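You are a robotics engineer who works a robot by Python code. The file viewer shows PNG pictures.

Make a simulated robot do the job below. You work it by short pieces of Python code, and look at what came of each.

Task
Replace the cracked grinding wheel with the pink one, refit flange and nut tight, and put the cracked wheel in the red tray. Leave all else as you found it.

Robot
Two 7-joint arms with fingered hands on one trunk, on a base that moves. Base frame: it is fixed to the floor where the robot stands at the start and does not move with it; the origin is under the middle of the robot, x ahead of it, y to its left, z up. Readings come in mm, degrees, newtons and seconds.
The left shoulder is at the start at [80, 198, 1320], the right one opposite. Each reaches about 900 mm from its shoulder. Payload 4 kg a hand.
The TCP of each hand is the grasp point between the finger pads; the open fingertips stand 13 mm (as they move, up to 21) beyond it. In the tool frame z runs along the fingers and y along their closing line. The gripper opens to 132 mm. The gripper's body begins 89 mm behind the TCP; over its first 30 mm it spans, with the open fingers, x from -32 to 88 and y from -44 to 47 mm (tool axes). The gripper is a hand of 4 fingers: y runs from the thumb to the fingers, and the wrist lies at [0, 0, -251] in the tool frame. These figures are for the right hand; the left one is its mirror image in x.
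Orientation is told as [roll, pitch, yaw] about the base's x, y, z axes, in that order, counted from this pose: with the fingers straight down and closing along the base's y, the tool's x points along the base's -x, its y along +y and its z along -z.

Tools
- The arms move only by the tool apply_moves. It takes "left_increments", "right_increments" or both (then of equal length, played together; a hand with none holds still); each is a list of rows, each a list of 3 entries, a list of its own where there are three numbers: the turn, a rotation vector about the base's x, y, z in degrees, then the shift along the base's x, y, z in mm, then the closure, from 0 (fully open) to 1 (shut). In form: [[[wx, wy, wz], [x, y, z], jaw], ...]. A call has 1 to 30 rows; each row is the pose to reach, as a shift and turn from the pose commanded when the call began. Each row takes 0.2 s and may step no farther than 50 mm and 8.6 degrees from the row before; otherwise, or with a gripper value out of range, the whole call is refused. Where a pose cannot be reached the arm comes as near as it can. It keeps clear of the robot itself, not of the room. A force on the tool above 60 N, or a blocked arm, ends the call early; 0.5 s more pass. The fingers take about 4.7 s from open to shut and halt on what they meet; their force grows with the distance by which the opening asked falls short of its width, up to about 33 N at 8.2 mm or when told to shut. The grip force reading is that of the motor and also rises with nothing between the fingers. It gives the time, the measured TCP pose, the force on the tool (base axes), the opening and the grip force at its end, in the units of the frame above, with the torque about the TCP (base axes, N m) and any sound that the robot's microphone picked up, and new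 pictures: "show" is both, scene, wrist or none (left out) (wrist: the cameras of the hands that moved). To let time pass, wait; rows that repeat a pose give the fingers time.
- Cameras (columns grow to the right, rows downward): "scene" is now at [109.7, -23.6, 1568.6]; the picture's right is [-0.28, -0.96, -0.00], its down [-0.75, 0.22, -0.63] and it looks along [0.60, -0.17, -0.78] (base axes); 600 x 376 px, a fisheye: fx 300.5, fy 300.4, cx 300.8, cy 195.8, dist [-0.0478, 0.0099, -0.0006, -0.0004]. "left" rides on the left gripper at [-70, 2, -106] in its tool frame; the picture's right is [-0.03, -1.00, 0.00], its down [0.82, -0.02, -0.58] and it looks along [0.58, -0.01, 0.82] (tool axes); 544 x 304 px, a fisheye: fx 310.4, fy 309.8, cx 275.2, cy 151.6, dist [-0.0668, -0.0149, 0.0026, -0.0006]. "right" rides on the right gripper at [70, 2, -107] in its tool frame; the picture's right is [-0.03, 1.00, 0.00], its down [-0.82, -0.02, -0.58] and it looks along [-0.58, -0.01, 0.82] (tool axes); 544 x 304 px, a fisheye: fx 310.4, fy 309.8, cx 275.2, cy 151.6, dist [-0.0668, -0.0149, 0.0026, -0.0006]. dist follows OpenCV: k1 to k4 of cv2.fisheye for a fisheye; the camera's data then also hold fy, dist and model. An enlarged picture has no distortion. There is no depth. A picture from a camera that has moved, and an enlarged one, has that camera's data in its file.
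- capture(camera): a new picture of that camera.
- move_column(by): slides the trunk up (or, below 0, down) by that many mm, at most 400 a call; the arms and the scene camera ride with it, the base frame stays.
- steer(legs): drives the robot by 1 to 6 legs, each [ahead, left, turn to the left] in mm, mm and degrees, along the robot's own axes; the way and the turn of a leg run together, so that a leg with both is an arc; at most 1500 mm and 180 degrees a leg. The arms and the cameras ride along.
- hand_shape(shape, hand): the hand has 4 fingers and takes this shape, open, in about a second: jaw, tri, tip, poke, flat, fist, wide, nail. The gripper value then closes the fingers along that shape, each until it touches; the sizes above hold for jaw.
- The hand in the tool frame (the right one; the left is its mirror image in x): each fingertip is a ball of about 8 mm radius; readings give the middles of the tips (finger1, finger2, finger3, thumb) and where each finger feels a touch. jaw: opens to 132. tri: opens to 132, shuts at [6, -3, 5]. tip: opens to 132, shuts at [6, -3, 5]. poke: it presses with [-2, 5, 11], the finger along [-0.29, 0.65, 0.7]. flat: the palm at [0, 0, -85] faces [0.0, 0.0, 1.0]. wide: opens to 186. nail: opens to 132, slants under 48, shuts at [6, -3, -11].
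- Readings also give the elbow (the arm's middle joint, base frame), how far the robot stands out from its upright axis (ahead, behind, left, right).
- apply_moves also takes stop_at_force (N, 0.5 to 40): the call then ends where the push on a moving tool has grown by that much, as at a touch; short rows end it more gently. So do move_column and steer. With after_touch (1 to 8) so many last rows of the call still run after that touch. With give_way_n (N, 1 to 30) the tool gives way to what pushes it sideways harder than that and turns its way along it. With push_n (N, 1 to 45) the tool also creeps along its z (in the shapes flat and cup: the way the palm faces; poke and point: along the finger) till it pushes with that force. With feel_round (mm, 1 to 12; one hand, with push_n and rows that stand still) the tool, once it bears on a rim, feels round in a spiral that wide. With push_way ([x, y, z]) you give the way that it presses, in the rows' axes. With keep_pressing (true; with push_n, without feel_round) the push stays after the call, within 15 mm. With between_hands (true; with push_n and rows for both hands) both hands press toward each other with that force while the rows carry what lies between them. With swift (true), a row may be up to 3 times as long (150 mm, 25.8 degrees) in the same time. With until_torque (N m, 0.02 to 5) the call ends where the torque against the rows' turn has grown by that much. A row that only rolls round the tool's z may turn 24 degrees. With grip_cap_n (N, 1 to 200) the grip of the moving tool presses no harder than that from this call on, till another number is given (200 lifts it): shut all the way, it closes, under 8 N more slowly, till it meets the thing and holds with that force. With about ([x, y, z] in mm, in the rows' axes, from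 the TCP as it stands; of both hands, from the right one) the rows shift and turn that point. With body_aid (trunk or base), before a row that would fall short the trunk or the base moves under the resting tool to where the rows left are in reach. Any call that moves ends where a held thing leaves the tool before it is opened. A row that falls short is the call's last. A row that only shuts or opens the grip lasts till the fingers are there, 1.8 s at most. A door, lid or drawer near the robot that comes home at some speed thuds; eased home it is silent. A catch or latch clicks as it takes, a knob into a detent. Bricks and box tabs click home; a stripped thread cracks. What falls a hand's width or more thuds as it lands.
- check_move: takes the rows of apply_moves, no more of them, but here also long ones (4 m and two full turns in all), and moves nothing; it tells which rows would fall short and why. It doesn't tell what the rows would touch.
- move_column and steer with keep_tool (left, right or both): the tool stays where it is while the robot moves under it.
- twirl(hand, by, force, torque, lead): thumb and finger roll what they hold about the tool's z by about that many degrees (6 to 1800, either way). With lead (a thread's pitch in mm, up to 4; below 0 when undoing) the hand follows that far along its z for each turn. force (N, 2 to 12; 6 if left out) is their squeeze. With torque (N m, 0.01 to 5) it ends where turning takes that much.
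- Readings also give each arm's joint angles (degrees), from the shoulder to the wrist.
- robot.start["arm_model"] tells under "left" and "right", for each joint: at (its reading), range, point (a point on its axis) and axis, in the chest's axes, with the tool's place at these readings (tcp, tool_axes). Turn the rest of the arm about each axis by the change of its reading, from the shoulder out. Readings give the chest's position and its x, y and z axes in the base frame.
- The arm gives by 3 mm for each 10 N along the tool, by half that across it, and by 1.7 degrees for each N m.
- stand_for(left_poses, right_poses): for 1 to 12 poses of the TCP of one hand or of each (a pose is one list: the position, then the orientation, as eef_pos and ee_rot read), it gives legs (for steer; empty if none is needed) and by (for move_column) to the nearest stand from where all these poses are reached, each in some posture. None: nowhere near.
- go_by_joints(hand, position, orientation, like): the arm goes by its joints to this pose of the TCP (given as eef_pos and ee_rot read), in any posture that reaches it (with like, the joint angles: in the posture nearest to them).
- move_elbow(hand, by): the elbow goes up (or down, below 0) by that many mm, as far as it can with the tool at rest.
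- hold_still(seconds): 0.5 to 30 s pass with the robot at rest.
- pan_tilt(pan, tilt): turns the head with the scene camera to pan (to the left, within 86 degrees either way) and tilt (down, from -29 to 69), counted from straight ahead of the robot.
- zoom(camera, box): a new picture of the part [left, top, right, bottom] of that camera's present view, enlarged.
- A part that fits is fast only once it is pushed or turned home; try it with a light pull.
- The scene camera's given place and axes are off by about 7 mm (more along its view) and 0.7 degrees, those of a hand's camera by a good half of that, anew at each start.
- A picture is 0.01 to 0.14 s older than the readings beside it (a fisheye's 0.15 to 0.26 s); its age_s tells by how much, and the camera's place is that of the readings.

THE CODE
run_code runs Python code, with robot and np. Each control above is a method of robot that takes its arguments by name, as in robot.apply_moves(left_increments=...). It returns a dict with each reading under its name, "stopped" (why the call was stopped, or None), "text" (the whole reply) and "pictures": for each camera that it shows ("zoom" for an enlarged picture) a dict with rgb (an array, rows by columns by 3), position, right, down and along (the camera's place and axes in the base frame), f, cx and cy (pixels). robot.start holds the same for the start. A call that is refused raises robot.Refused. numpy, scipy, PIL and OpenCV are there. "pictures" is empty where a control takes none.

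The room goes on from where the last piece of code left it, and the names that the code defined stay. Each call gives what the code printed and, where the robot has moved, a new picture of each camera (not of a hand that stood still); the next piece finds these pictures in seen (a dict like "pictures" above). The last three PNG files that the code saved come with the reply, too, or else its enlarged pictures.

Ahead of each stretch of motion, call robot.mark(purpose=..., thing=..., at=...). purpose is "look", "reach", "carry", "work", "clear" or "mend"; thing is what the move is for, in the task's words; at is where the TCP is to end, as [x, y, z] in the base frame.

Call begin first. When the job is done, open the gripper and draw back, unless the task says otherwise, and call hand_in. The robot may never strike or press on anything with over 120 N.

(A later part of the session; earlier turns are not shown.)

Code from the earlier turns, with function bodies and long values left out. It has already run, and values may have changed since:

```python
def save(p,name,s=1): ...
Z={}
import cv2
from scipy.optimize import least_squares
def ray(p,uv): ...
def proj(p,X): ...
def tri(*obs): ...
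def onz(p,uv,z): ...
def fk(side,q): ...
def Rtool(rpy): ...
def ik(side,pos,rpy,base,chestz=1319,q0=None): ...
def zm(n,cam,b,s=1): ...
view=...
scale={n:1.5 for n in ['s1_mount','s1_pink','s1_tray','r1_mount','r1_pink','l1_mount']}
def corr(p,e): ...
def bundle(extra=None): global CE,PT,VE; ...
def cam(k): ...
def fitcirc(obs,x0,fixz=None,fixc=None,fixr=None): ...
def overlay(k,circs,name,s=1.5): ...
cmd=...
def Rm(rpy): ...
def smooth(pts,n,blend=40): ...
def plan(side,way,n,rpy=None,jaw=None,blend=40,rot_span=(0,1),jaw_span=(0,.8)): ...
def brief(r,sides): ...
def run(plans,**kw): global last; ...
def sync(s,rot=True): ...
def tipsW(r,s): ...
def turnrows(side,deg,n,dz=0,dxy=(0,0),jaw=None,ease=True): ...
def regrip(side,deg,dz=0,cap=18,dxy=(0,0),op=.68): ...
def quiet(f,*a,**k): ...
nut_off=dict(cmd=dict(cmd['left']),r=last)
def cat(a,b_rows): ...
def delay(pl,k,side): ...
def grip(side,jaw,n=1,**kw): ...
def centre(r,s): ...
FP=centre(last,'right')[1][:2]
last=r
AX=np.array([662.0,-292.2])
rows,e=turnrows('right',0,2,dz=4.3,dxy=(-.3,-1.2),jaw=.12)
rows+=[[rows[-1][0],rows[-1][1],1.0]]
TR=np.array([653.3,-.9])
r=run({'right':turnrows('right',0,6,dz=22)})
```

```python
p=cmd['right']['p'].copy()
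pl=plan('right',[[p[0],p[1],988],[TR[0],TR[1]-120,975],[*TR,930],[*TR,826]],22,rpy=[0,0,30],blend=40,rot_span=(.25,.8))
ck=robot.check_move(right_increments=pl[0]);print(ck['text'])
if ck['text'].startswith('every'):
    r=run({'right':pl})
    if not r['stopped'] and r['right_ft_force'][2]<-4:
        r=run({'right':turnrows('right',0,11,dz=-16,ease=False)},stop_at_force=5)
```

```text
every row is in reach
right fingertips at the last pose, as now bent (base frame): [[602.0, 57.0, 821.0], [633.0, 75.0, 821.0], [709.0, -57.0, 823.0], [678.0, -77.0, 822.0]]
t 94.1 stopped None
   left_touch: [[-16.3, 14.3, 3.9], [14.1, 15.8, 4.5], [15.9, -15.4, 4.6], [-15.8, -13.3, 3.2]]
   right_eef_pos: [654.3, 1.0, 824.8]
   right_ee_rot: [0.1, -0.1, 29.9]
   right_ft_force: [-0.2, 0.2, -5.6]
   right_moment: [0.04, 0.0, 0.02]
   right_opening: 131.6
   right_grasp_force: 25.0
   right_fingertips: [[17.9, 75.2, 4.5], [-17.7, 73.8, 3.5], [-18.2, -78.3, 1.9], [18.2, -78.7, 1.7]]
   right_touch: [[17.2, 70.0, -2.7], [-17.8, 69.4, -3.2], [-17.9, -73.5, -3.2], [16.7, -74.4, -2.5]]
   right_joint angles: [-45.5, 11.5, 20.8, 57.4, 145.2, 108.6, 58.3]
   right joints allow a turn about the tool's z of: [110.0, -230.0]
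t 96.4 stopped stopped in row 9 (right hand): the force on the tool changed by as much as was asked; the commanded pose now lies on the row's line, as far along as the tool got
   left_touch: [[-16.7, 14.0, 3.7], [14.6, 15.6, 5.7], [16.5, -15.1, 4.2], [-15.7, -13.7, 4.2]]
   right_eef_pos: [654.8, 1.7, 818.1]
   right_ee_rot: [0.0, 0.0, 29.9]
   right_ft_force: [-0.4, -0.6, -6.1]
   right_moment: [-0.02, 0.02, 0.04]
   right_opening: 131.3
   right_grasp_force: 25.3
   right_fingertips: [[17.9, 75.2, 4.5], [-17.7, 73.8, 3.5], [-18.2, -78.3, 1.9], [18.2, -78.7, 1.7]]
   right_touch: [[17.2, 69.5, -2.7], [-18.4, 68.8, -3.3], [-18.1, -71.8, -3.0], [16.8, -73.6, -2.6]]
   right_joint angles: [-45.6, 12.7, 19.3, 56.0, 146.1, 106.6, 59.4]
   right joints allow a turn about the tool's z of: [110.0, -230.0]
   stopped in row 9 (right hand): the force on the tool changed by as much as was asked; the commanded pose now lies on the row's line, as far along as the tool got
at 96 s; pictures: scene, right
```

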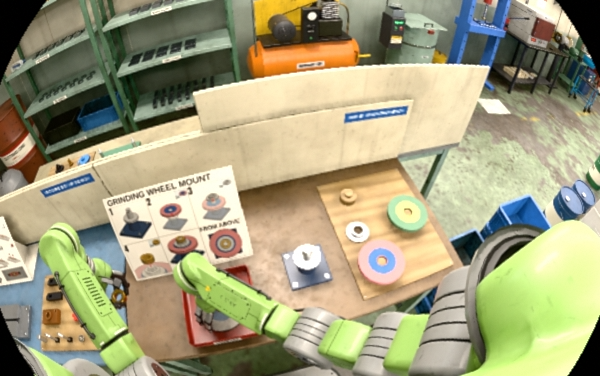

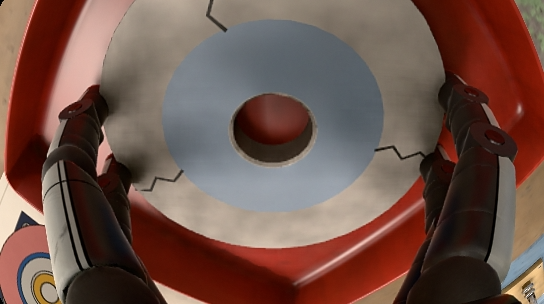

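```python
zm('s9_mount','scene',[272,224,342,294],1.0);view['s9_mount']=('s',9)
robot.mark(purpose='clear',thing='cracked wheel',at=[*TR,900])
rows=[[[0,0,0],[0,0,-1.8],1.0],[[0,0,0],[0,0,-1.8],.14]]
e=dict(p=cmd['right']['p']+[0,0,-1.8],rpy=cmd['right']['rpy'],jaw=.14)
r=run({'right':(rows,e)})
PK=np.array([548.,-492.])
if r['right_opening']>150:
    robot.mark(purpose='reach',thing='pink wheel',at=[*PK,848])
    p=cmd['right']['p'].copy()
    pl=plan('right',[[p[0],p[1],930],[590,-280,975],[*PK,960],[*PK,905]],20,rpy=[0,0,-12.5],jaw=.1,blend=60,rot_span=(.2,.85))
    ck=robot.check_move(right_increments=pl[0]);print(ck['text'])
    if ck['text'].startswith('every'):
        r=run({'right':pl})
        zm('r10','right',[185,0,375,190],1.5);view['r10']=('r',10);scale['r10']=1.5
        overlay('r10',[[*PK,853.3,44.6]],'o1.png')
        overlay('r7',[[661.8,-292.1,897.3,44.6],[661.8,-292.1,929,11]],'o2.png')
```

```text
t 98.3 stopped None
   left_touch: [[-16.0, 14.1, 4.3], [15.5, 15.9, 5.1], [15.4, -14.4, 5.4], [-16.1, -12.3, 3.8]]
   right_eef_pos: [654.1, 2.7, 814.1]
   right_ee_rot: [0.0, -0.1, 29.9]
   right_ft_force: [-0.4, -0.2, 0.2]
   right_moment: [-0.02, 0.0, 0.02]
   right_opening: 159.2
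   right_grasp_force: 0.0
   right_fingertips: [[17.8, 87.3, -4.2], [-18.4, 87.7, -4.4], [-18.2, -88.1, -3.8], [18.6, -86.9, -3.2]]
   right_joint angles: [-45.6, 12.8, 19.0, 55.8, 146.5, 105.9, 59.6]
   right joints allow a turn about the tool's z of: [110.0, -230.0]
every row is in reach
right fingertips at the last pose, as now bent (base frame): [[549.0, -403.0, 908.0], [585.0, -410.0, 908.0], [546.0, -582.0, 908.0], [511.0, -574.0, 906.0]]
t 102.8 stopped None
   left_touch: [[-15.7, 14.6, 4.0], [14.9, 15.7, 4.6], [15.7, -14.6, 4.4], [-15.7, -13.0, 3.5]]
   right_eef_pos: [548.4, -492.7, 902.8]
   right_ee_rot: [0.2, 0.0, -12.2]
   right_ft_force: [0.5, -0.9, 0.2]
   right_moment: [0.02, -0.02, 0.05]
   right_opening: 166.9
   right_grasp_force: 0.1
   right_fingertips: [[18.0, 92.2, -6.9], [-18.1, 91.6, -6.7], [-18.2, -92.5, -6.4], [18.6, -92.8, -5.9]]
   right_joint angles: [28.5, -17.6, 47.7, 74.0, 132.4, 131.1, 13.7]
   right joints allow a turn about the tool's z of: [160.0, -200.0]
at 103 s; pictures: scene, right, r10.png, o1.png, o2.png
```

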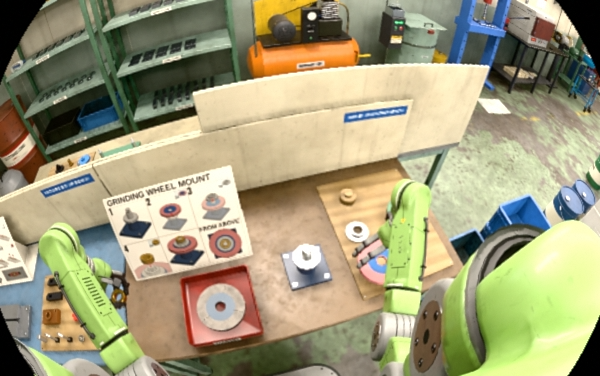

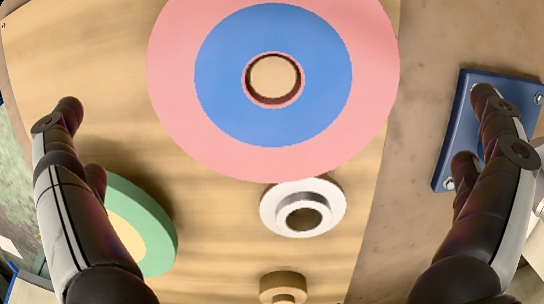

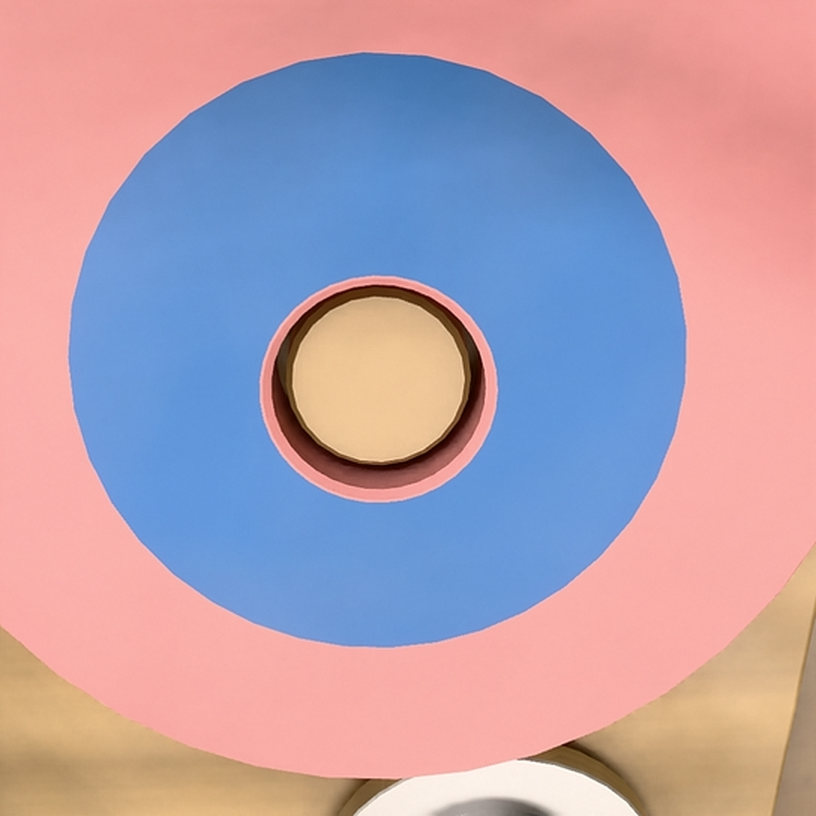

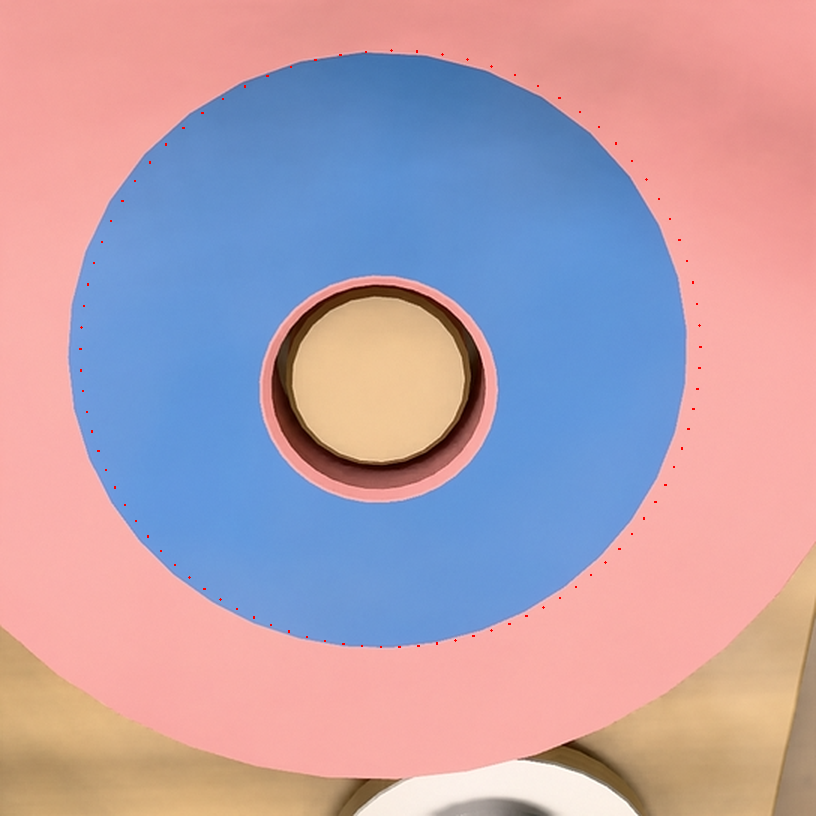

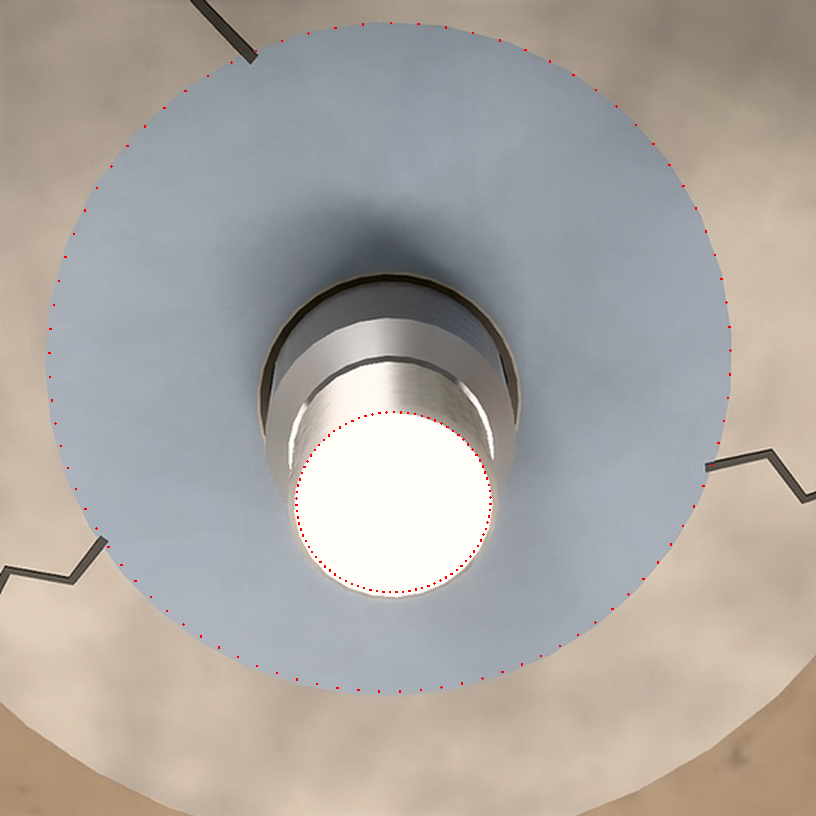

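```python
PK=np.array([547.7,-493.6]);cmd['right']['p']=np.array([548.6,-492.0,903.4])
rows,e=plan('right',[[*PK,880],[*PK,848]],7,jaw=.14,blend=10)
rows+=[[rows[-1][0],rows[-1][1],1.0]];e['jaw']=1.
r=run({'right':(rows,e)},grip_cap_n=25);print(centre(r,'right'))
if r['right_grasp_force']>15 and 125<r['right_opening']<145:
    robot.mark(purpose='carry',thing='pink wheel',at=[*AX,892])
    r=run({'right':turnrows('right',0,5,dz=22)});print(centre(r,'right'))
zm('r11','right',[150,0,400,250],1.5);view['r11']=('r',11);scale['r11']=1.5
```

```text
t 106.5 stopped None
   left_touch: [[-16.1, 14.7, 4.4], [15.2, 16.2, 4.9], [15.8, -15.0, 5.0], [-16.2, -12.5, 4.1]]
   right_eef_pos: [546.3, -495.3, 848.9]
   right_ee_rot: [0.0, -0.2, -12.3]
   right_ft_force: [0.2, -1.1, 3.2]
   right_moment: [-0.02, -0.02, 0.02]
   right_opening: 135.1
   right_grasp_force: 25.3
   right_fingertips: [[16.9, 77.7, 1.8], [-18.6, 79.7, 2.0], [-18.4, -75.3, 5.3], [19.3, -73.4, 4.3]]
   right_touch: [[17.8, 73.3, -0.5], [-18.4, 74.1, -1.9], [-17.7, -69.6, -1.5], [18.8, -68.8, -1.7]]
   right_joint angles: [29.0, -13.9, 38.5, 71.9, 139.9, 118.8, 20.7]
   right joints allow a turn about the tool's z of: [150.0, -200.0]
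(array([-4.23,  2.01, 78.8 ]), array([ 550.86, -494.24,  848.91]))
t 108.7 stopped None
   left_touch: [[-16.4, 13.9, 4.0], [15.3, 15.7, 4.5], [16.3, -14.8, 4.8], [-16.5, -13.2, 3.5]]
   right_eef_pos: [547.4, -493.4, 870.3]
   right_ee_rot: [0.0, 0.0, -12.3]
   right_ft_force: [0.6, -0.1, -6.2]
   right_moment: [-0.04, -0.01, 0.0]
   right_opening: 133.8
   right_grasp_force: 25.2
   right_fingertips: [[18.1, 78.9, 2.2], [-18.6, 79.7, 2.0], [-18.4, -75.3, 5.3], [19.3, -73.4, 4.3]]
   right_touch: [[17.2, 73.5, -1.5], [-17.7, 74.0, -0.6], [-17.9, -69.9, -1.3], [17.7, -69.1, -0.8]]
   right_joint angles: [28.7, -15.3, 41.8, 73.3, 137.0, 123.7, 18.1]
   right joints allow a turn about the tool's z of: [160.0, -200.0]
(array([-2.69,  2.4 , 79.1 ]), array([ 550.54, -491.63,  870.3 ]))
at 109 s; pictures: scene, right, r11.png
```

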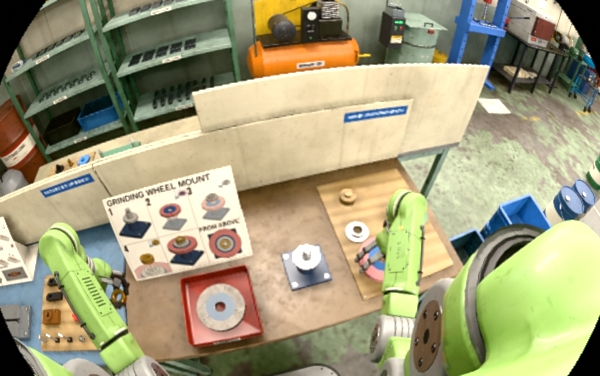

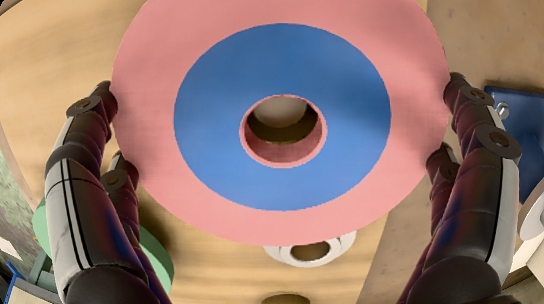

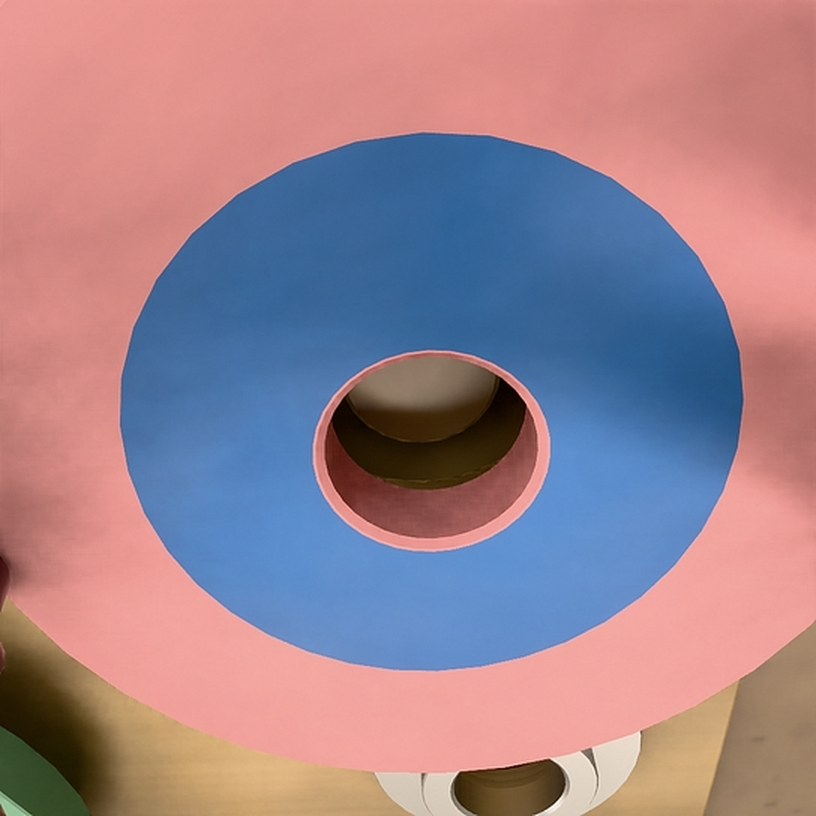

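```python
def bluefit(k,x0):
    c=cam(k);im=c['rgb'].astype(int)
    m=((im[...,2]-im[...,0])>5).astype(np.uint8)
    cs,_=cv2.findContours(m,cv2.RETR_EXTERNAL,cv2.CHAIN_APPROX_NONE);ct=max(cs,key=cv2.contourArea)[::6,0].astype(float)+.5
    ct=ct[(ct.min(1)>3)&(ct.max(1)<im.shape[0]-3)]
    D=np.array([ray(c,uv)[1] for uv in ct]);o=c['position']
    def f(x):
        n=np.array([x[3],x[4],1]);X=o+D*(((x[:3]-o)@n)/(D@n))[:,None]
        return np.r_[np.linalg.norm(X-x[:3],axis=1)-44.7,x[3:]*5]
    s=least_squares(f,[*x0,0,0]);s2=least_squares(lambda x:f(np.r_[x,0,0]),x0)
    return s.x[:3],np.degrees(s.x[3:]),np.std(s.fun),s2.x,np.std(s2.fun)
b=bluefit('r11',[548,-492,874]);print(b,b[3]-last['right_eef_pos'])
print(bluefit('r10',[548,-492,853]))
print(Z['r11']['position'],np.array(last['right_eef_pos'])+Rtool(last['right_ee_rot'])@[70,2,-107])
```

```text
(array([ 549.27, -491.64,  872.74]), array([0.61, 0.19]), np.float64(0.07822977621241038), array([ 549.29, -491.73,  872.4 ]), np.float64(0.13574409994690922)) [1.89 1.67 2.1 ]
(array([ 548.12, -493.86,  852.15]), array([0.12, 0.26]), np.float64(0.08368537643418554), array([ 548.11, -493.92,  852.12]), np.float64(0.08920674119667657))
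[ 481.3 -476.7  978. ] [ 479.43 -476.53  977.3 ]
at 109 s; pictures: none, as the robot has not moved
```

```python
AX=np.array([661.8,-292.1]);T=AX-[.5,2.0];p=cmd['right']['p'].copy()
pl=plan('right',[[p[0],p[1],980],[*T,980],[*T,949]],14,blend=60)
r=run({'right':pl})
zm('r12','right',[150,0,400,250],1.5);view['r12']=('r',12);scale['r12']=1.5
b=bluefit('r12',[*AX,950]);print(b)
overlay('r12',[[*AX,929.5,11.3]],'o1.png')
```

```text
t 112.8 stopped None
   left_touch: [[-16.5, 15.0, 4.1], [15.0, 16.3, 5.1], [15.9, -15.0, 4.2], [-16.0, -13.0, 3.9]]
   right_eef_pos: [660.7, -295.8, 948.5]
   right_ee_rot: [0.0, 0.0, -12.3]
   right_ft_force: [-0.3, 0.4, -5.5]
   right_moment: [-0.03, 0.0, -0.02]
   right_opening: 133.9
   right_grasp_force: 25.0
   right_fingertips: [[18.1, 78.9, 2.2], [-18.6, 79.7, 2.0], [-18.4, -75.3, 5.3], [18.0, -73.6, 4.0]]
   right_touch: [[17.2, 74.0, -1.2], [-18.2, 74.0, -0.9], [-18.1, -69.2, -0.9], [18.4, -68.7, -1.0]]
   right_joint angles: [-5.8, -9.7, 44.4, 77.3, 121.4, 146.1, 37.1]
   right joints allow a turn about the tool's z of: [150.0, -230.0]
(array([ 661.78, -292.05,  952.58]), array([0.42, 0.04]), np.float64(0.08772824569849337), array([ 661.81, -292.09,  952.34]), np.float64(0.11503723881581135))
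at 113 s; pictures: scene, right, r12.png, o1.png
```

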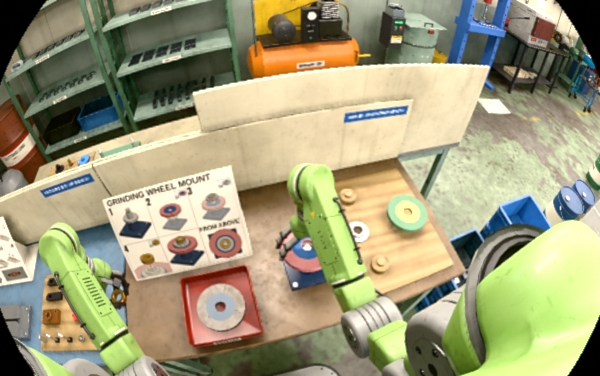

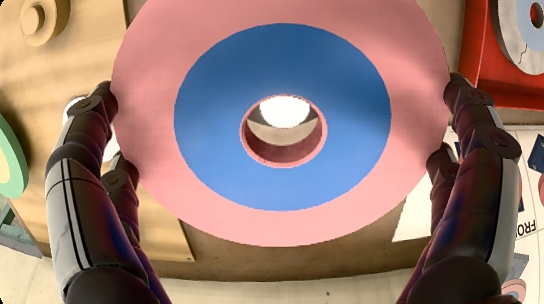

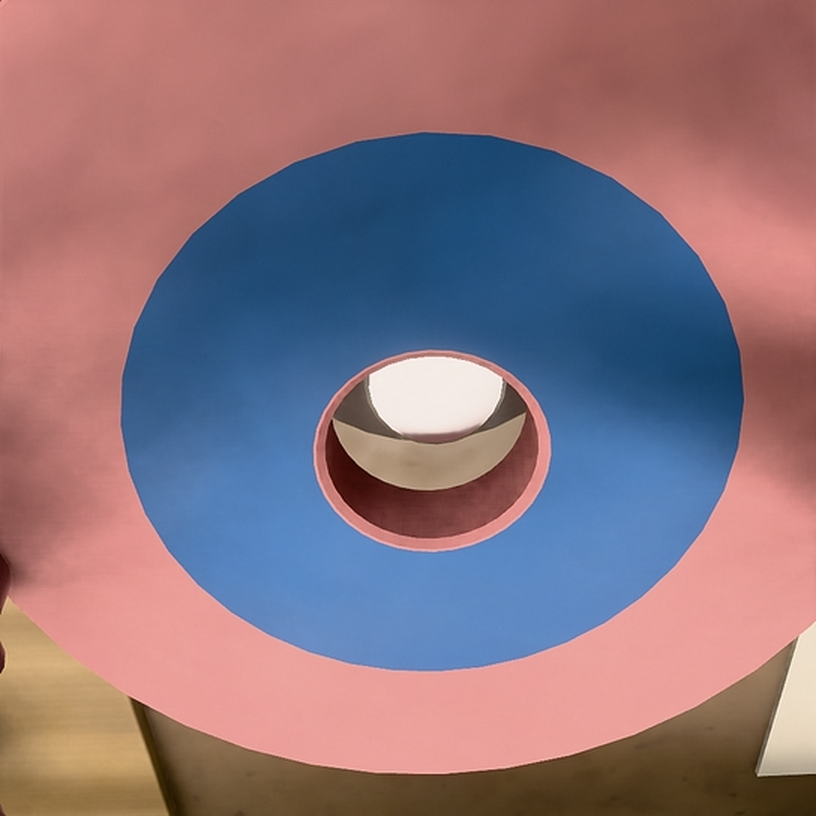

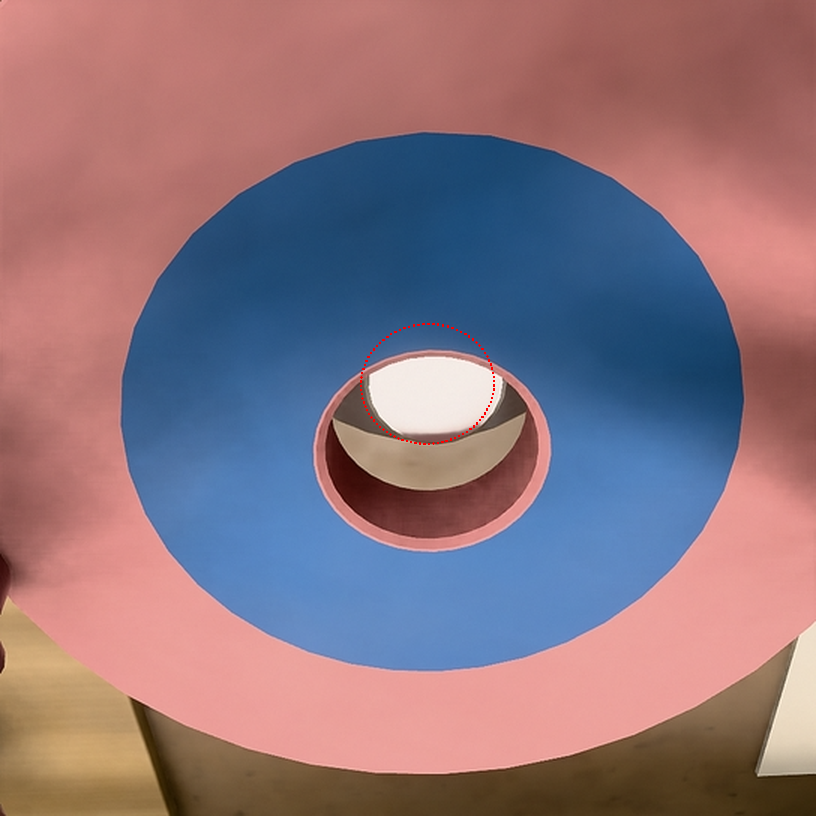

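```python
def downrows(side,zs,dxy=(0,0)):
    c=cmd[side]
    rows=[[[0,0,0],[float(dxy[0]),float(dxy[1]),float(z)],c['jaw']] for z in zs]
    return rows,dict(p=c['p']+[*dxy,zs[-1]],rpy=c['rpy'],jaw=c['jaw'])
zs=-np.cumsum([3,4,4,4,4,4,3,3,3,3,3,3,3,3,2,2,1.5,1.5,1.5,1.5,1.5,1.5,1.5])
r=run({'right':downrows('right',zs,(.3,1.2))},stop_at_force=9)
zm('r13','right',[150,0,400,250],1.5);view['r13']=('r',13);scale['r13']=1.5
print(bluefit('r13',[*AX,900]))
```

```text
t 117.8 stopped stopped in row 23 (right hand): the force on the tool changed by as much as was asked; the commanded pose now lies on the row's line, as far along as the tool got
   left_touch: [[-15.6, 13.6, 3.9], [15.2, 15.5, 4.9], [16.5, -15.3, 5.6], [-15.9, -13.1, 4.4]]
   right_eef_pos: [659.9, -294.8, 895.3]
   right_ee_rot: [0.0, -0.1, -12.3]
   right_ft_force: [0.1, 0.1, -4.0]
   right_moment: [0.03, -0.08, 0.01]
   right_opening: 133.9
   right_grasp_force: 24.6
   right_fingertips: [[18.1, 78.9, 2.2], [-18.6, 79.7, 2.0], [-18.4, -75.3, 5.3], [18.0, -73.6, 4.0]]
   right_touch: [[17.9, 74.0, -1.0], [-18.2, 73.8, -1.5], [-18.8, -69.6, -1.0], [17.6, -68.9, -0.8]]
   right_joint angles: [-6.0, -6.4, 33.1, 78.4, 131.3, 132.6, 47.3]
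   right joints allow a turn about the tool's z of: [130.0, -230.0]
   stopped in row 23 (right hand): the force on the tool changed by as much as was asked; the commanded pose now lies on the row's line, as far along as the tool got
(array([ 666.76, -291.88,  894.05]), array([ 8.61, -1.29]), np.float64(11.728167264894829), array([ 667.94, -292.18,  887.3 ]), np.float64(11.837741073826104))
at 118 s; pictures: scene, right, r13.png
```

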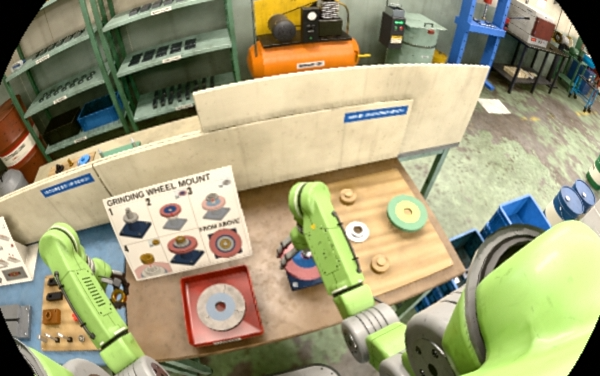

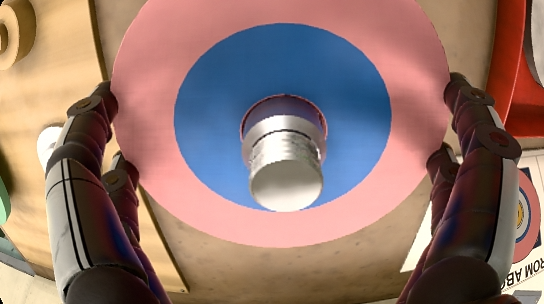

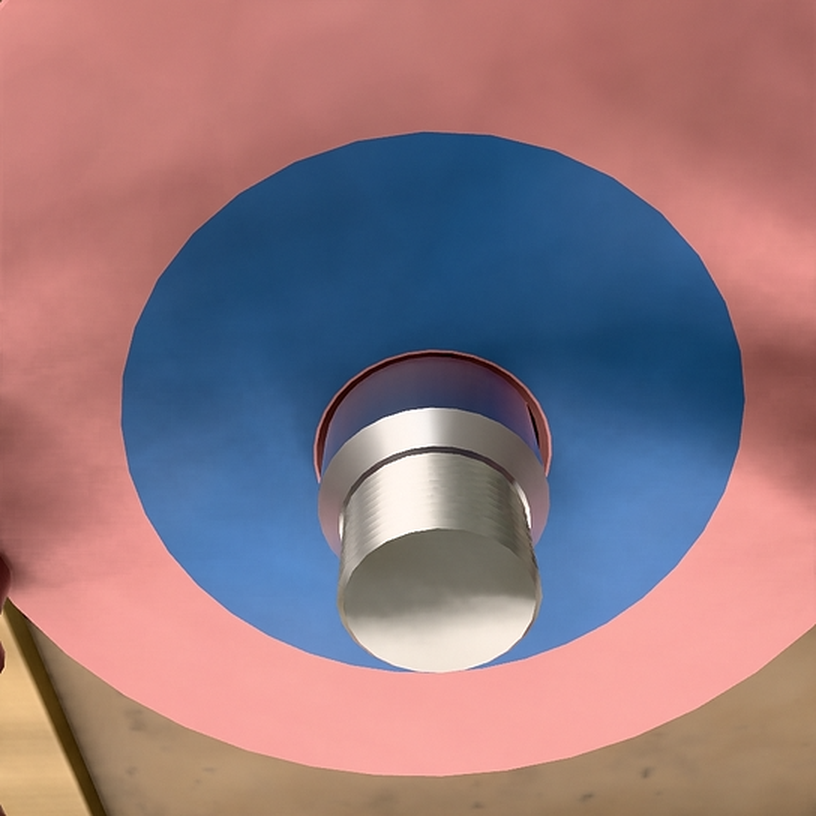

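```python
robot.mark(purpose='clear',thing='pink wheel',at=[*AX,965])
r=grip('right',.12)
if r['right_opening']>150:
    robot.mark(purpose='reach',thing='flange',at=[*FP,831.5])
    p=cmd['right']['p'].copy()
    pl=plan('right',[[p[0],p[1],985],[*FP,975],[*FP,862]],22,jaw=.72,blend=55,jaw_span=(.15,1))
    r=run({'right':pl})
    zm('r14','right',[180,0,370,190],1.5);view['r14']=('r',14);scale['r14']=1.5
    overlay('r14',[[*FP,830.5,24.8],[*FP,818,39.7]],'o1.png')
```

```text
t 119.5 stopped None
   left_mean force: [-0.09, 0.16, -1.47]
   left_touch: [[-15.7, 15.1, 3.9], [15.2, 16.1, 4.2], [16.4, -15.0, 5.3], [-15.7, -13.2, 4.5]]
   right_eef_pos: [659.9, -294.3, 894.9]
   right_ee_rot: [0.0, -0.1, -12.3]
   right_ft_force: [0.4, -0.8, 0.4]
   right_mean force: [-0.12, -0.2, -0.5]
   right_moment: [-0.03, 0.07, -0.03]
   right_opening: 162.1
   right_grasp_force: 0.2
   right_fingertips: [[17.7, 89.5, -5.9], [-18.6, 89.4, -5.2], [-18.1, -90.4, -5.4], [18.4, -89.4, -5.2]]
   right_joint angles: [-6.1, -6.3, 32.9, 78.3, 131.4, 132.5, 47.4]
   right joints allow a turn about the tool's z of: [130.0, -230.0]
t 124.6 stopped None
   left_touch: [[-15.3, 14.7, 3.3], [14.9, 16.4, 4.5], [16.5, -14.8, 6.1], [-15.7, -12.7, 4.3]]
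   right_eef_pos: [686.8, -500.1, 860.6]
   right_ee_rot: [0.1, 0.0, -12.3]
   right_ft_force: [0.2, -0.5, 0.3]
   right_moment: [-0.03, 0.02, 0.01]
   right_opening: 45.8
   right_grasp_force: 0.1
   right_fingertips: [[17.8, 29.0, 4.6], [-18.7, 28.1, 4.9], [-17.9, -29.8, 4.2], [18.4, -31.5, 4.8]]
   right_joint angles: [18.4, 16.9, 20.5, 55.9, 142.5, 114.1, 33.9]
   right joints allow a turn about the tool's z of: [140.0, -210.0]
at 125 s; pictures: scene, right, r14.png, o1.png
```

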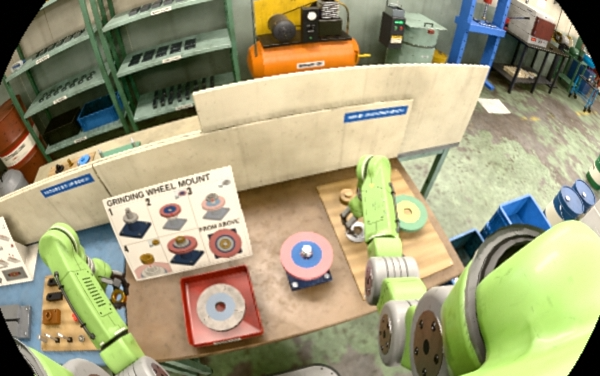

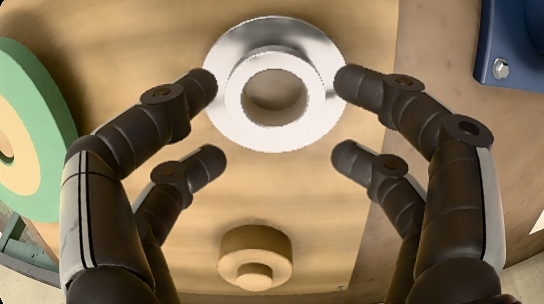

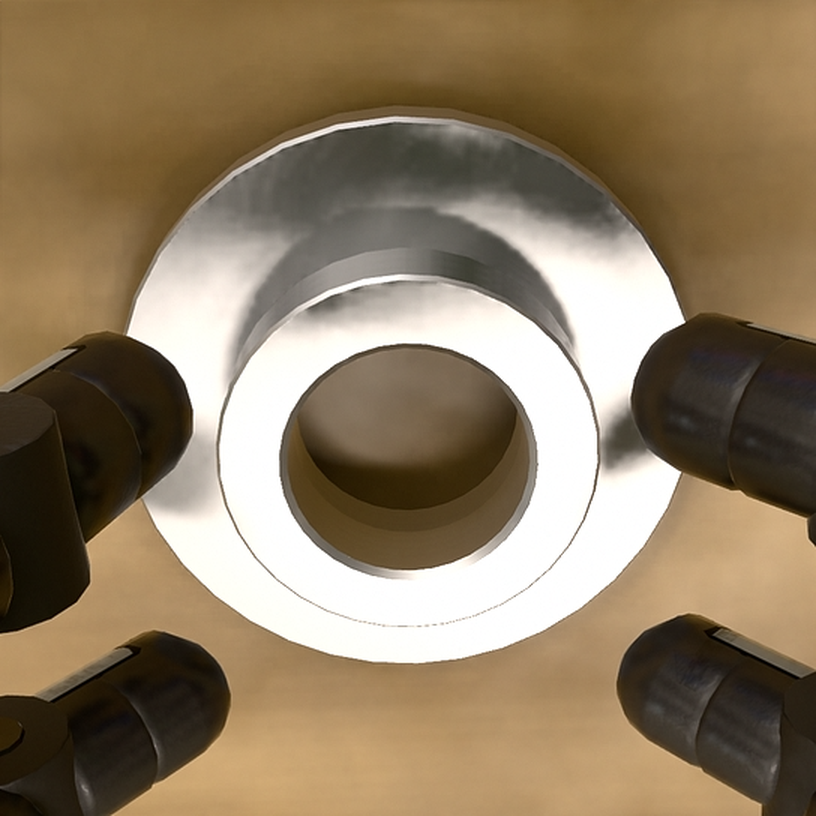

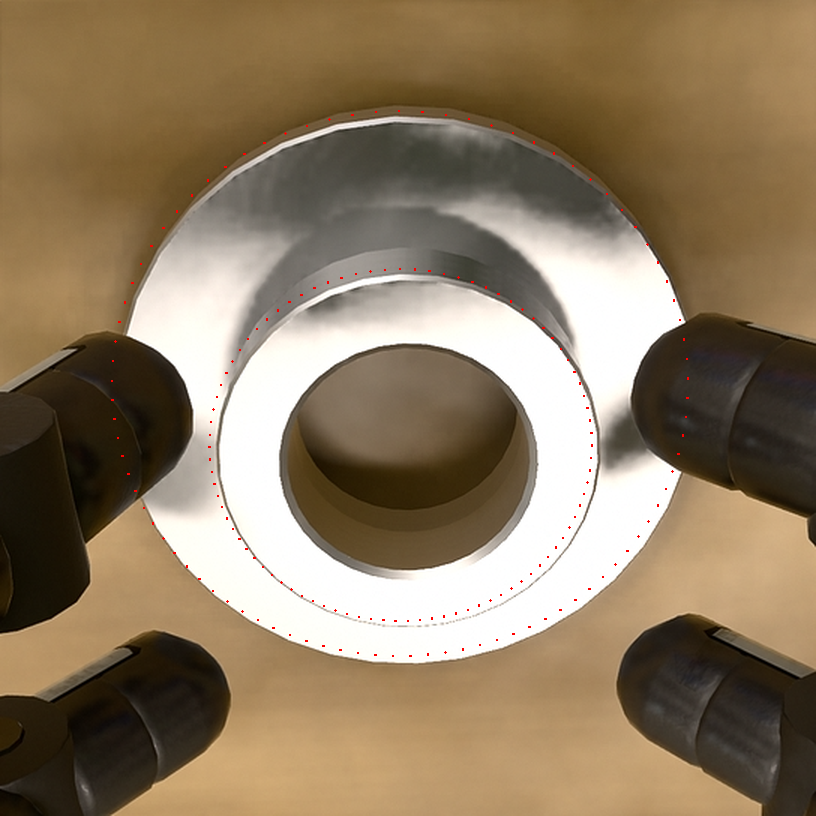

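```python
rows,e=turnrows('right',0,6,dz=-29.7,dxy=(.9,0))
rows+=[[rows[-1][0],rows[-1][1],1.0]]*2;e['jaw']=1.
r=run({'right':(rows,e)},grip_cap_n=15);print(centre(r,'right'))
if r['right_grasp_force']>8 and 28<r['right_opening']<37 and len(r.get('right_touch',[]))==4 and all(t is not None for t in r['right_touch']):
    robot.mark(purpose='carry',thing='flange',at=[*AX,918])
    p=cmd['right']['p'].copy()
    r=run({'right':plan('right',[[p[0],p[1],985],[*AX,985],[*AX,957]],16,blend=60)});print(centre(r,'right'))
    zm('r15','right',[180,20,370,210],1.5);view['r15']=('r',15);scale['r15']=1.5
    overlay('r15',[[*AX,929.5,11.3],[*AX,r['right_eef_pos'][2]-.7,24.8]],'o1.png')
```

```text
t 128.3 stopped None
   left_mean force: [0.02, 0.09, -1.53]
   left_touch: [[-15.6, 15.2, 4.3], [15.2, 15.7, 4.3], [16.1, -15.1, 5.7], [-16.1, -12.7, 3.4]]
   right_eef_pos: [688.3, -501.0, 832.0]
   right_ee_rot: [0.0, -0.1, -12.3]
   right_ft_force: [2.3, -0.6, 1.7]
   right_mean force: [1.15, -0.86, 2.25]
   right_moment: [-0.03, 0.02, 0.03]
   right_opening: 34.8
   right_grasp_force: 14.7
   right_fingertips: [[17.4, 24.2, 3.4], [-17.2, 19.4, 3.8], [-17.1, -22.2, 4.3], [18.6, -25.0, 3.4]]
   right_touch: [[15.4, 21.2, 5.2], [-14.8, 17.6, 4.0], [-14.2, -17.8, 6.1], [15.0, -21.2, 3.4]]
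   right_joint angles: [18.3, 19.9, 15.9, 52.5, 146.2, 106.7, 37.7]
   right joints allow a turn about the tool's z of: [130.0, -210.0]
(array([ 2.88, -1.01, 28.88]), array([ 685.27, -501.37,  831.99]))
t 132.0 stopped None
   left_touch: [[-16.1, 13.9, 3.6], [15.6, 15.3, 4.8], [16.7, -14.4, 4.8], [-16.0, -13.1, 4.4]]
   right_eef_pos: [662.3, -290.1, 955.3]
   right_ee_rot: [0.0, 0.0, -12.3]
   right_ft_force: [-0.4, -0.1, -4.0]
   right_moment: [0.01, 0.0, 0.02]
   right_opening: 34.7
   right_grasp_force: 14.7
   right_fingertips: [[17.4, 24.2, 3.4], [-17.2, 19.4, 3.8], [-17.1, -22.2, 4.3], [18.6, -25.0, 3.4]]
   right_touch: [[14.9, 21.0, 3.2], [-15.6, 16.7, 4.2], [-14.9, -17.7, 5.4], [14.7, -20.7, 4.2]]
   right_joint angles: [-6.6, -10.5, 47.2, 75.7, 120.9, 146.7, 37.4]
   right joints allow a turn about the tool's z of: [150.0, -230.0]
(array([ 2.88, -1.01, 28.88]), array([ 659.27, -290.47,  955.3 ]))
at 132 s; pictures: scene, right, r15.png, o1.png
```

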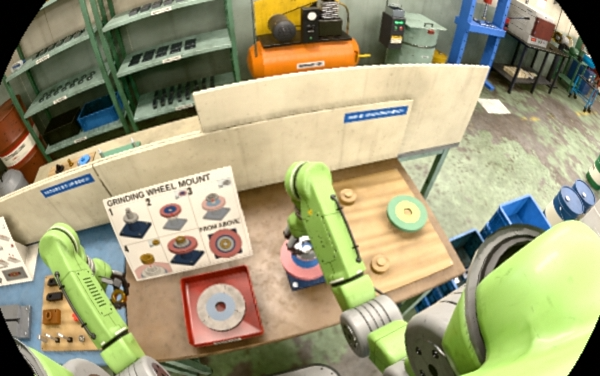

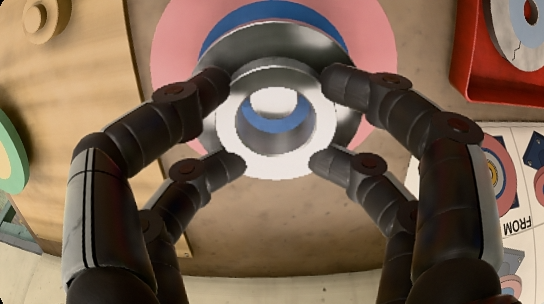

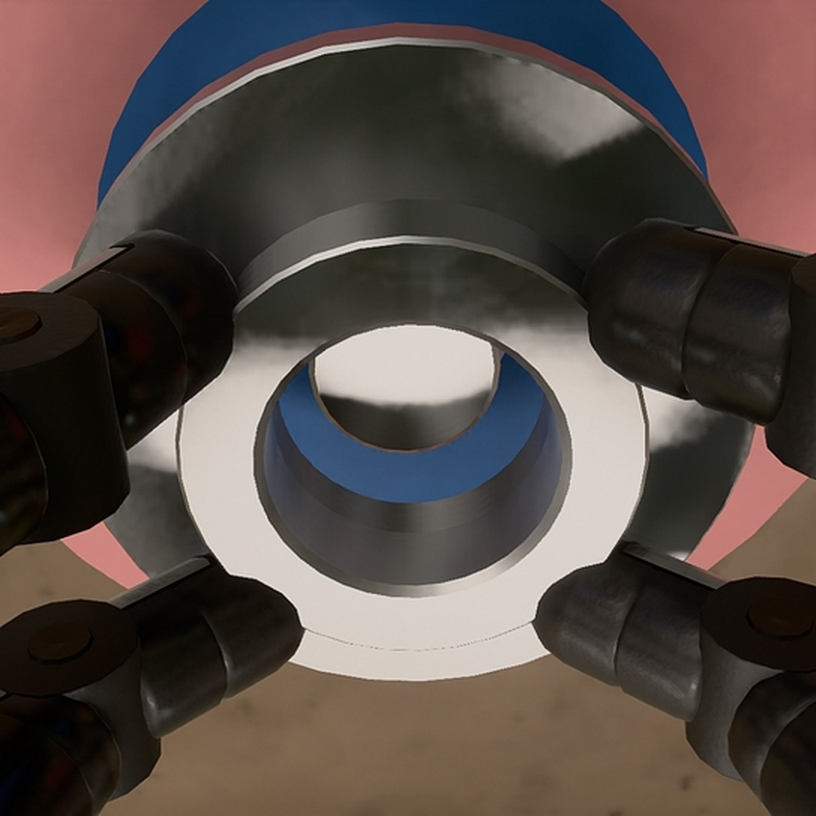

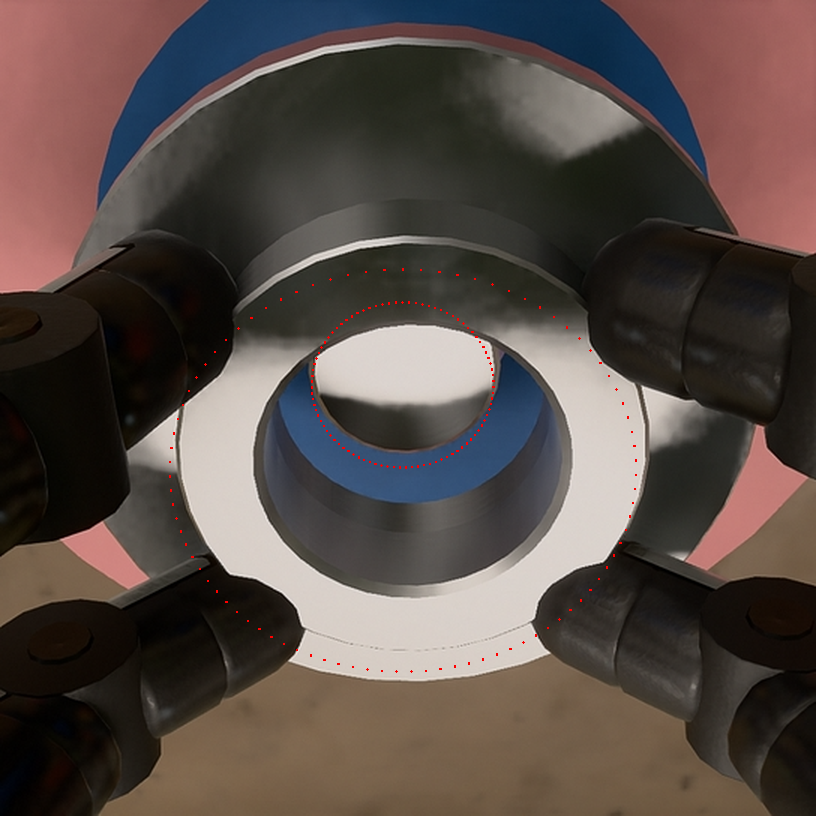

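```python
h=fitcirc({'r15':[(176,445),(650,440),(412,237),(412,651),(260,290),(560,278)]},[*AX,955,24.8],fixr=24.85)
s=fitcirc({'r15':[(312,370),(500,365),(405,452),(340,428),(470,428)]},[*AX,929,11.5],fixz=929.5)
bb=fitcirc({'r15':[(98,210),(708,182),(208,0),(603,0),(133,92),(680,92)]},[*AX,897,44.7],fixr=44.7)
print(h,s,bb)
d=s[0][:2]-h[0][:2];print(d)
if np.linalg.norm(d)<3:
    zs=-np.cumsum([3,4,4,3,3,3,3,3,3,2,2,1.5,1.5,1.5,1.5,1.5,1.5,1.5,1.5])
    r=run({'right':downrows('right',zs,d)},stop_at_force=7)
    zm('r16','right',[180,20,370,210],1.5)
```

```text
(array([ 659.12, -290.25,  954.44,   24.85]), 0.12) (array([ 659.37, -291.1 ,  929.5 ,   11.58]), 0.04) (array([ 660.05, -291.06,  895.72,   44.7 ]), 0.09)
[ 0.25 -0.85]
t 136.1 stopped stopped in row 18 (right hand): the force on the tool changed by as much as was asked; the commanded pose now lies on the row's line, as far along as the tool got
   left_touch: [[-15.9, 14.0, 3.7], [14.9, 16.1, 4.9], [15.4, -15.0, 5.8], [-16.1, -12.5, 3.9]]
   right_eef_pos: [664.2, -290.9, 917.4]
   right_ee_rot: [0.0, -0.1, -12.3]
   right_ft_force: [1.3, 0.3, -3.2]
   right_moment: [-0.03, -0.04, -0.02]
   right_opening: 34.6
   right_grasp_force: 15.0
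   right_fingertips: [[17.4, 24.2, 3.4], [-17.2, 19.4, 3.8], [-17.1, -22.2, 4.3], [18.6, -25.0, 3.4]]
   right_touch: [[14.7, 20.7, 4.2], [-14.7, 16.9, 4.7], [-15.2, -18.4, 5.5], [14.5, -21.4, 4.4]]
   right_joint angles: [-6.4, -7.9, 38.6, 77.1, 127.9, 137.5, 44.2]
   right joints allow a turn about the tool's z of: [130.0, -230.0]
   stopped in row 18 (right hand): the force on the tool changed by as much as was asked; the commanded pose now lies on the row's line, as far along as the tool got
at 136 s; pictures: scene, right, r16.png
```

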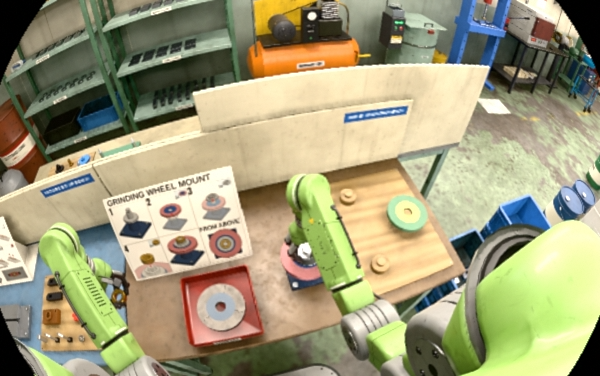

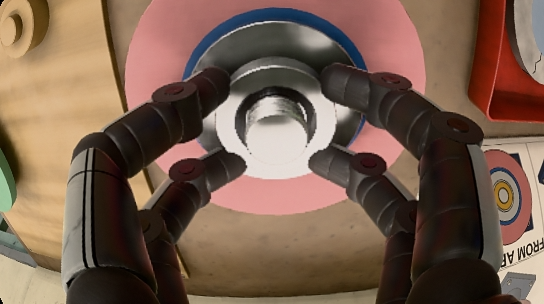

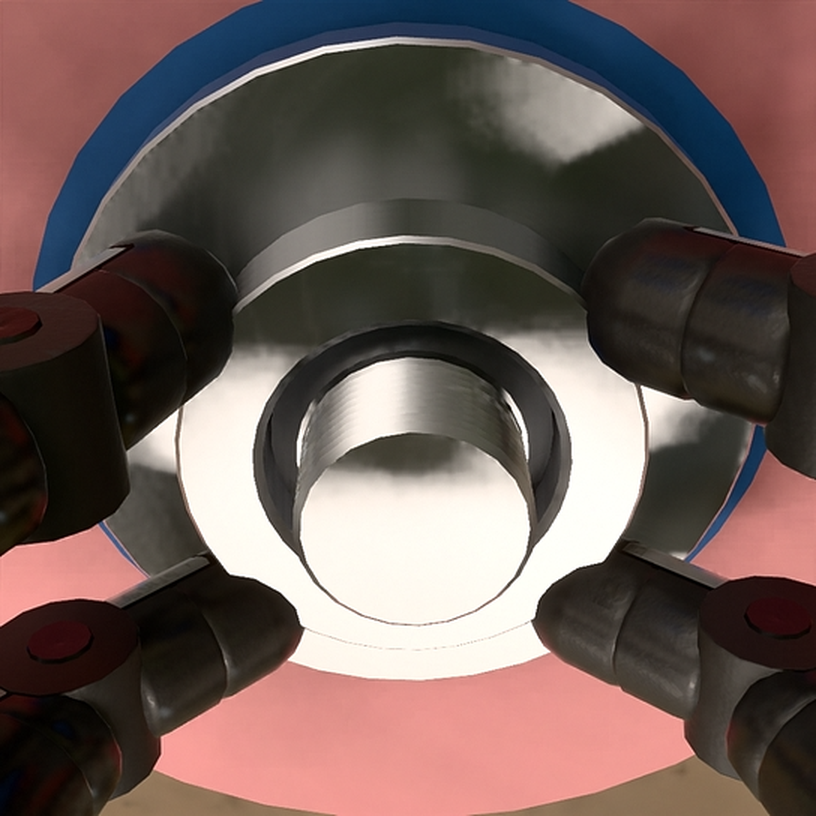

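```python
robot.mark(purpose='clear',thing='flange',at=[540,-500,1045])
r=grip('right',.72)
if r['right_opening']>42:
    p=cmd['right']['p'].copy();q=nut_off['cmd']['p']
    pr=plan('right',[[p[0],p[1],1000],[540,-500,1045]],15,rpy=[0,0,45],jaw=.3,blend=45,rot_span=(.25,1),jaw_span=(.1,1))
    pr=(pr[0]+[pr[0][-1]]*9,pr[1])
    pl=delay(plan('left',[[q[0],q[1],1010],[q[0],q[1],950]],21,blend=45),3,'left')
    ck=robot.check_move(left_increments=pl[0],right_increments=pr[0]);print(ck['text'])
    if ck['text'].startswith('every'):
        robot.mark(purpose='carry',thing='nut',at=[*AX,936])
        r=run({'left':pl,'right':pr})
        zm('l17','left',[185,0,375,190],1.5);view['l17']=('l',17);scale['l17']=1.5
        u,v=proj(r['pictures']['right'] if 'right' in r['pictures'] else robot.capture(camera='right')['pictures']['right'],[*AX,925])[0]
        RB=[u-45,min(v,259)-45,u+45,min(v,259)+45];zm('r17','right',RB,1.5);view['r17']=('r',17);scale['r17']=1.5
```

```text
t 137.6 stopped None
   left_mean force: [-0.1, 0.04, -1.35]
   left_touch: [[-16.3, 14.1, 4.0], [15.3, 15.6, 5.2], [15.8, -14.4, 4.7], [-16.5, -12.7, 4.1]]
   right_eef_pos: [662.2, -291.5, 917.6]
   right_ee_rot: [0.0, 0.0, -12.3]
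   right_ft_force: [-0.3, -0.1, 0.5]
   right_mean force: [0.48, 0.17, 0.51]
   right_moment: [0.0, 0.02, 0.0]
   right_opening: 56.2
   right_grasp_force: 4.0
   right_fingertips: [[18.8, 36.4, 5.2], [-18.2, 37.4, 5.2], [-18.3, -37.8, 5.2], [17.8, -33.5, 5.8]]
   right_touch: [[14.7, 36.3, 13.6], -, -, -]
   right_joint angles: [-6.4, -7.8, 38.4, 77.0, 128.1, 137.3, 44.3]
   right joints allow a turn about the tool's z of: [130.0, -230.0]
every row is in reach
left fingertips at the last pose, as now bent (base frame): [[666.0, -316.0, 946.0], [688.0, -287.0, 946.0], [657.0, -266.0, 946.0], [638.0, -298.0, 946.0]]
right fingertips at the last pose, as now bent (base frame): [[501.0, -488.0, 1040.0], [526.0, -462.0, 1040.0], [579.0, -515.0, 1040.0], [550.0, -537.0, 1040.0]]
t 143.7 stopped None
   left_eef_pos: [659.8, -291.2, 951.1]
   left_ee_rot: [-0.3, -0.1, -125.0]
   left_ft_force: [0.2, 0.7, -1.6]
   left_moment: [0.02, 0.02, -0.01]
   left_opening: 23.9
   left_grasp_force: 33.4
   left_fingertips: [[-17.8, 17.7, 3.7], [18.2, 19.4, 3.5], [18.2, -18.2, 4.2], [-19.2, -16.3, 3.8]]
   left_touch: [[-16.6, 14.0, 4.2], [15.4, 15.7, 4.6], [16.9, -15.3, 5.7], [-16.4, -12.7, 3.7]]
   left_joint angles: [-41.6, 30.7, 8.7, 66.3, 130.5, 133.9, 149.4]
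   right_eef_pos: [539.6, -500.2, 1044.4]
   right_ee_rot: [0.4, -0.2, 44.8]
   right_ft_force: [-0.4, 0.6, -0.6]
   right_moment: [-0.02, 0.0, -0.01]
   right_opening: 129.7
   right_grasp_force: 0.0
   right_fingertips: [[18.2, 73.0, 5.5], [-18.1, 72.9, 4.6], [-17.8, -73.5, 4.9], [17.9, -73.2, 5.1]]
   right_joint angles: [30.4, -31.6, 90.0, 55.5, 117.3, 151.4, -60.5]
   left joints allow a turn about the tool's z of: [330.0, -20.0]
   right joints allow a turn about the tool's z of: [240.0, -110.0]
at 144 s; pictures: scene, right, left, l17.png, r17.png
```

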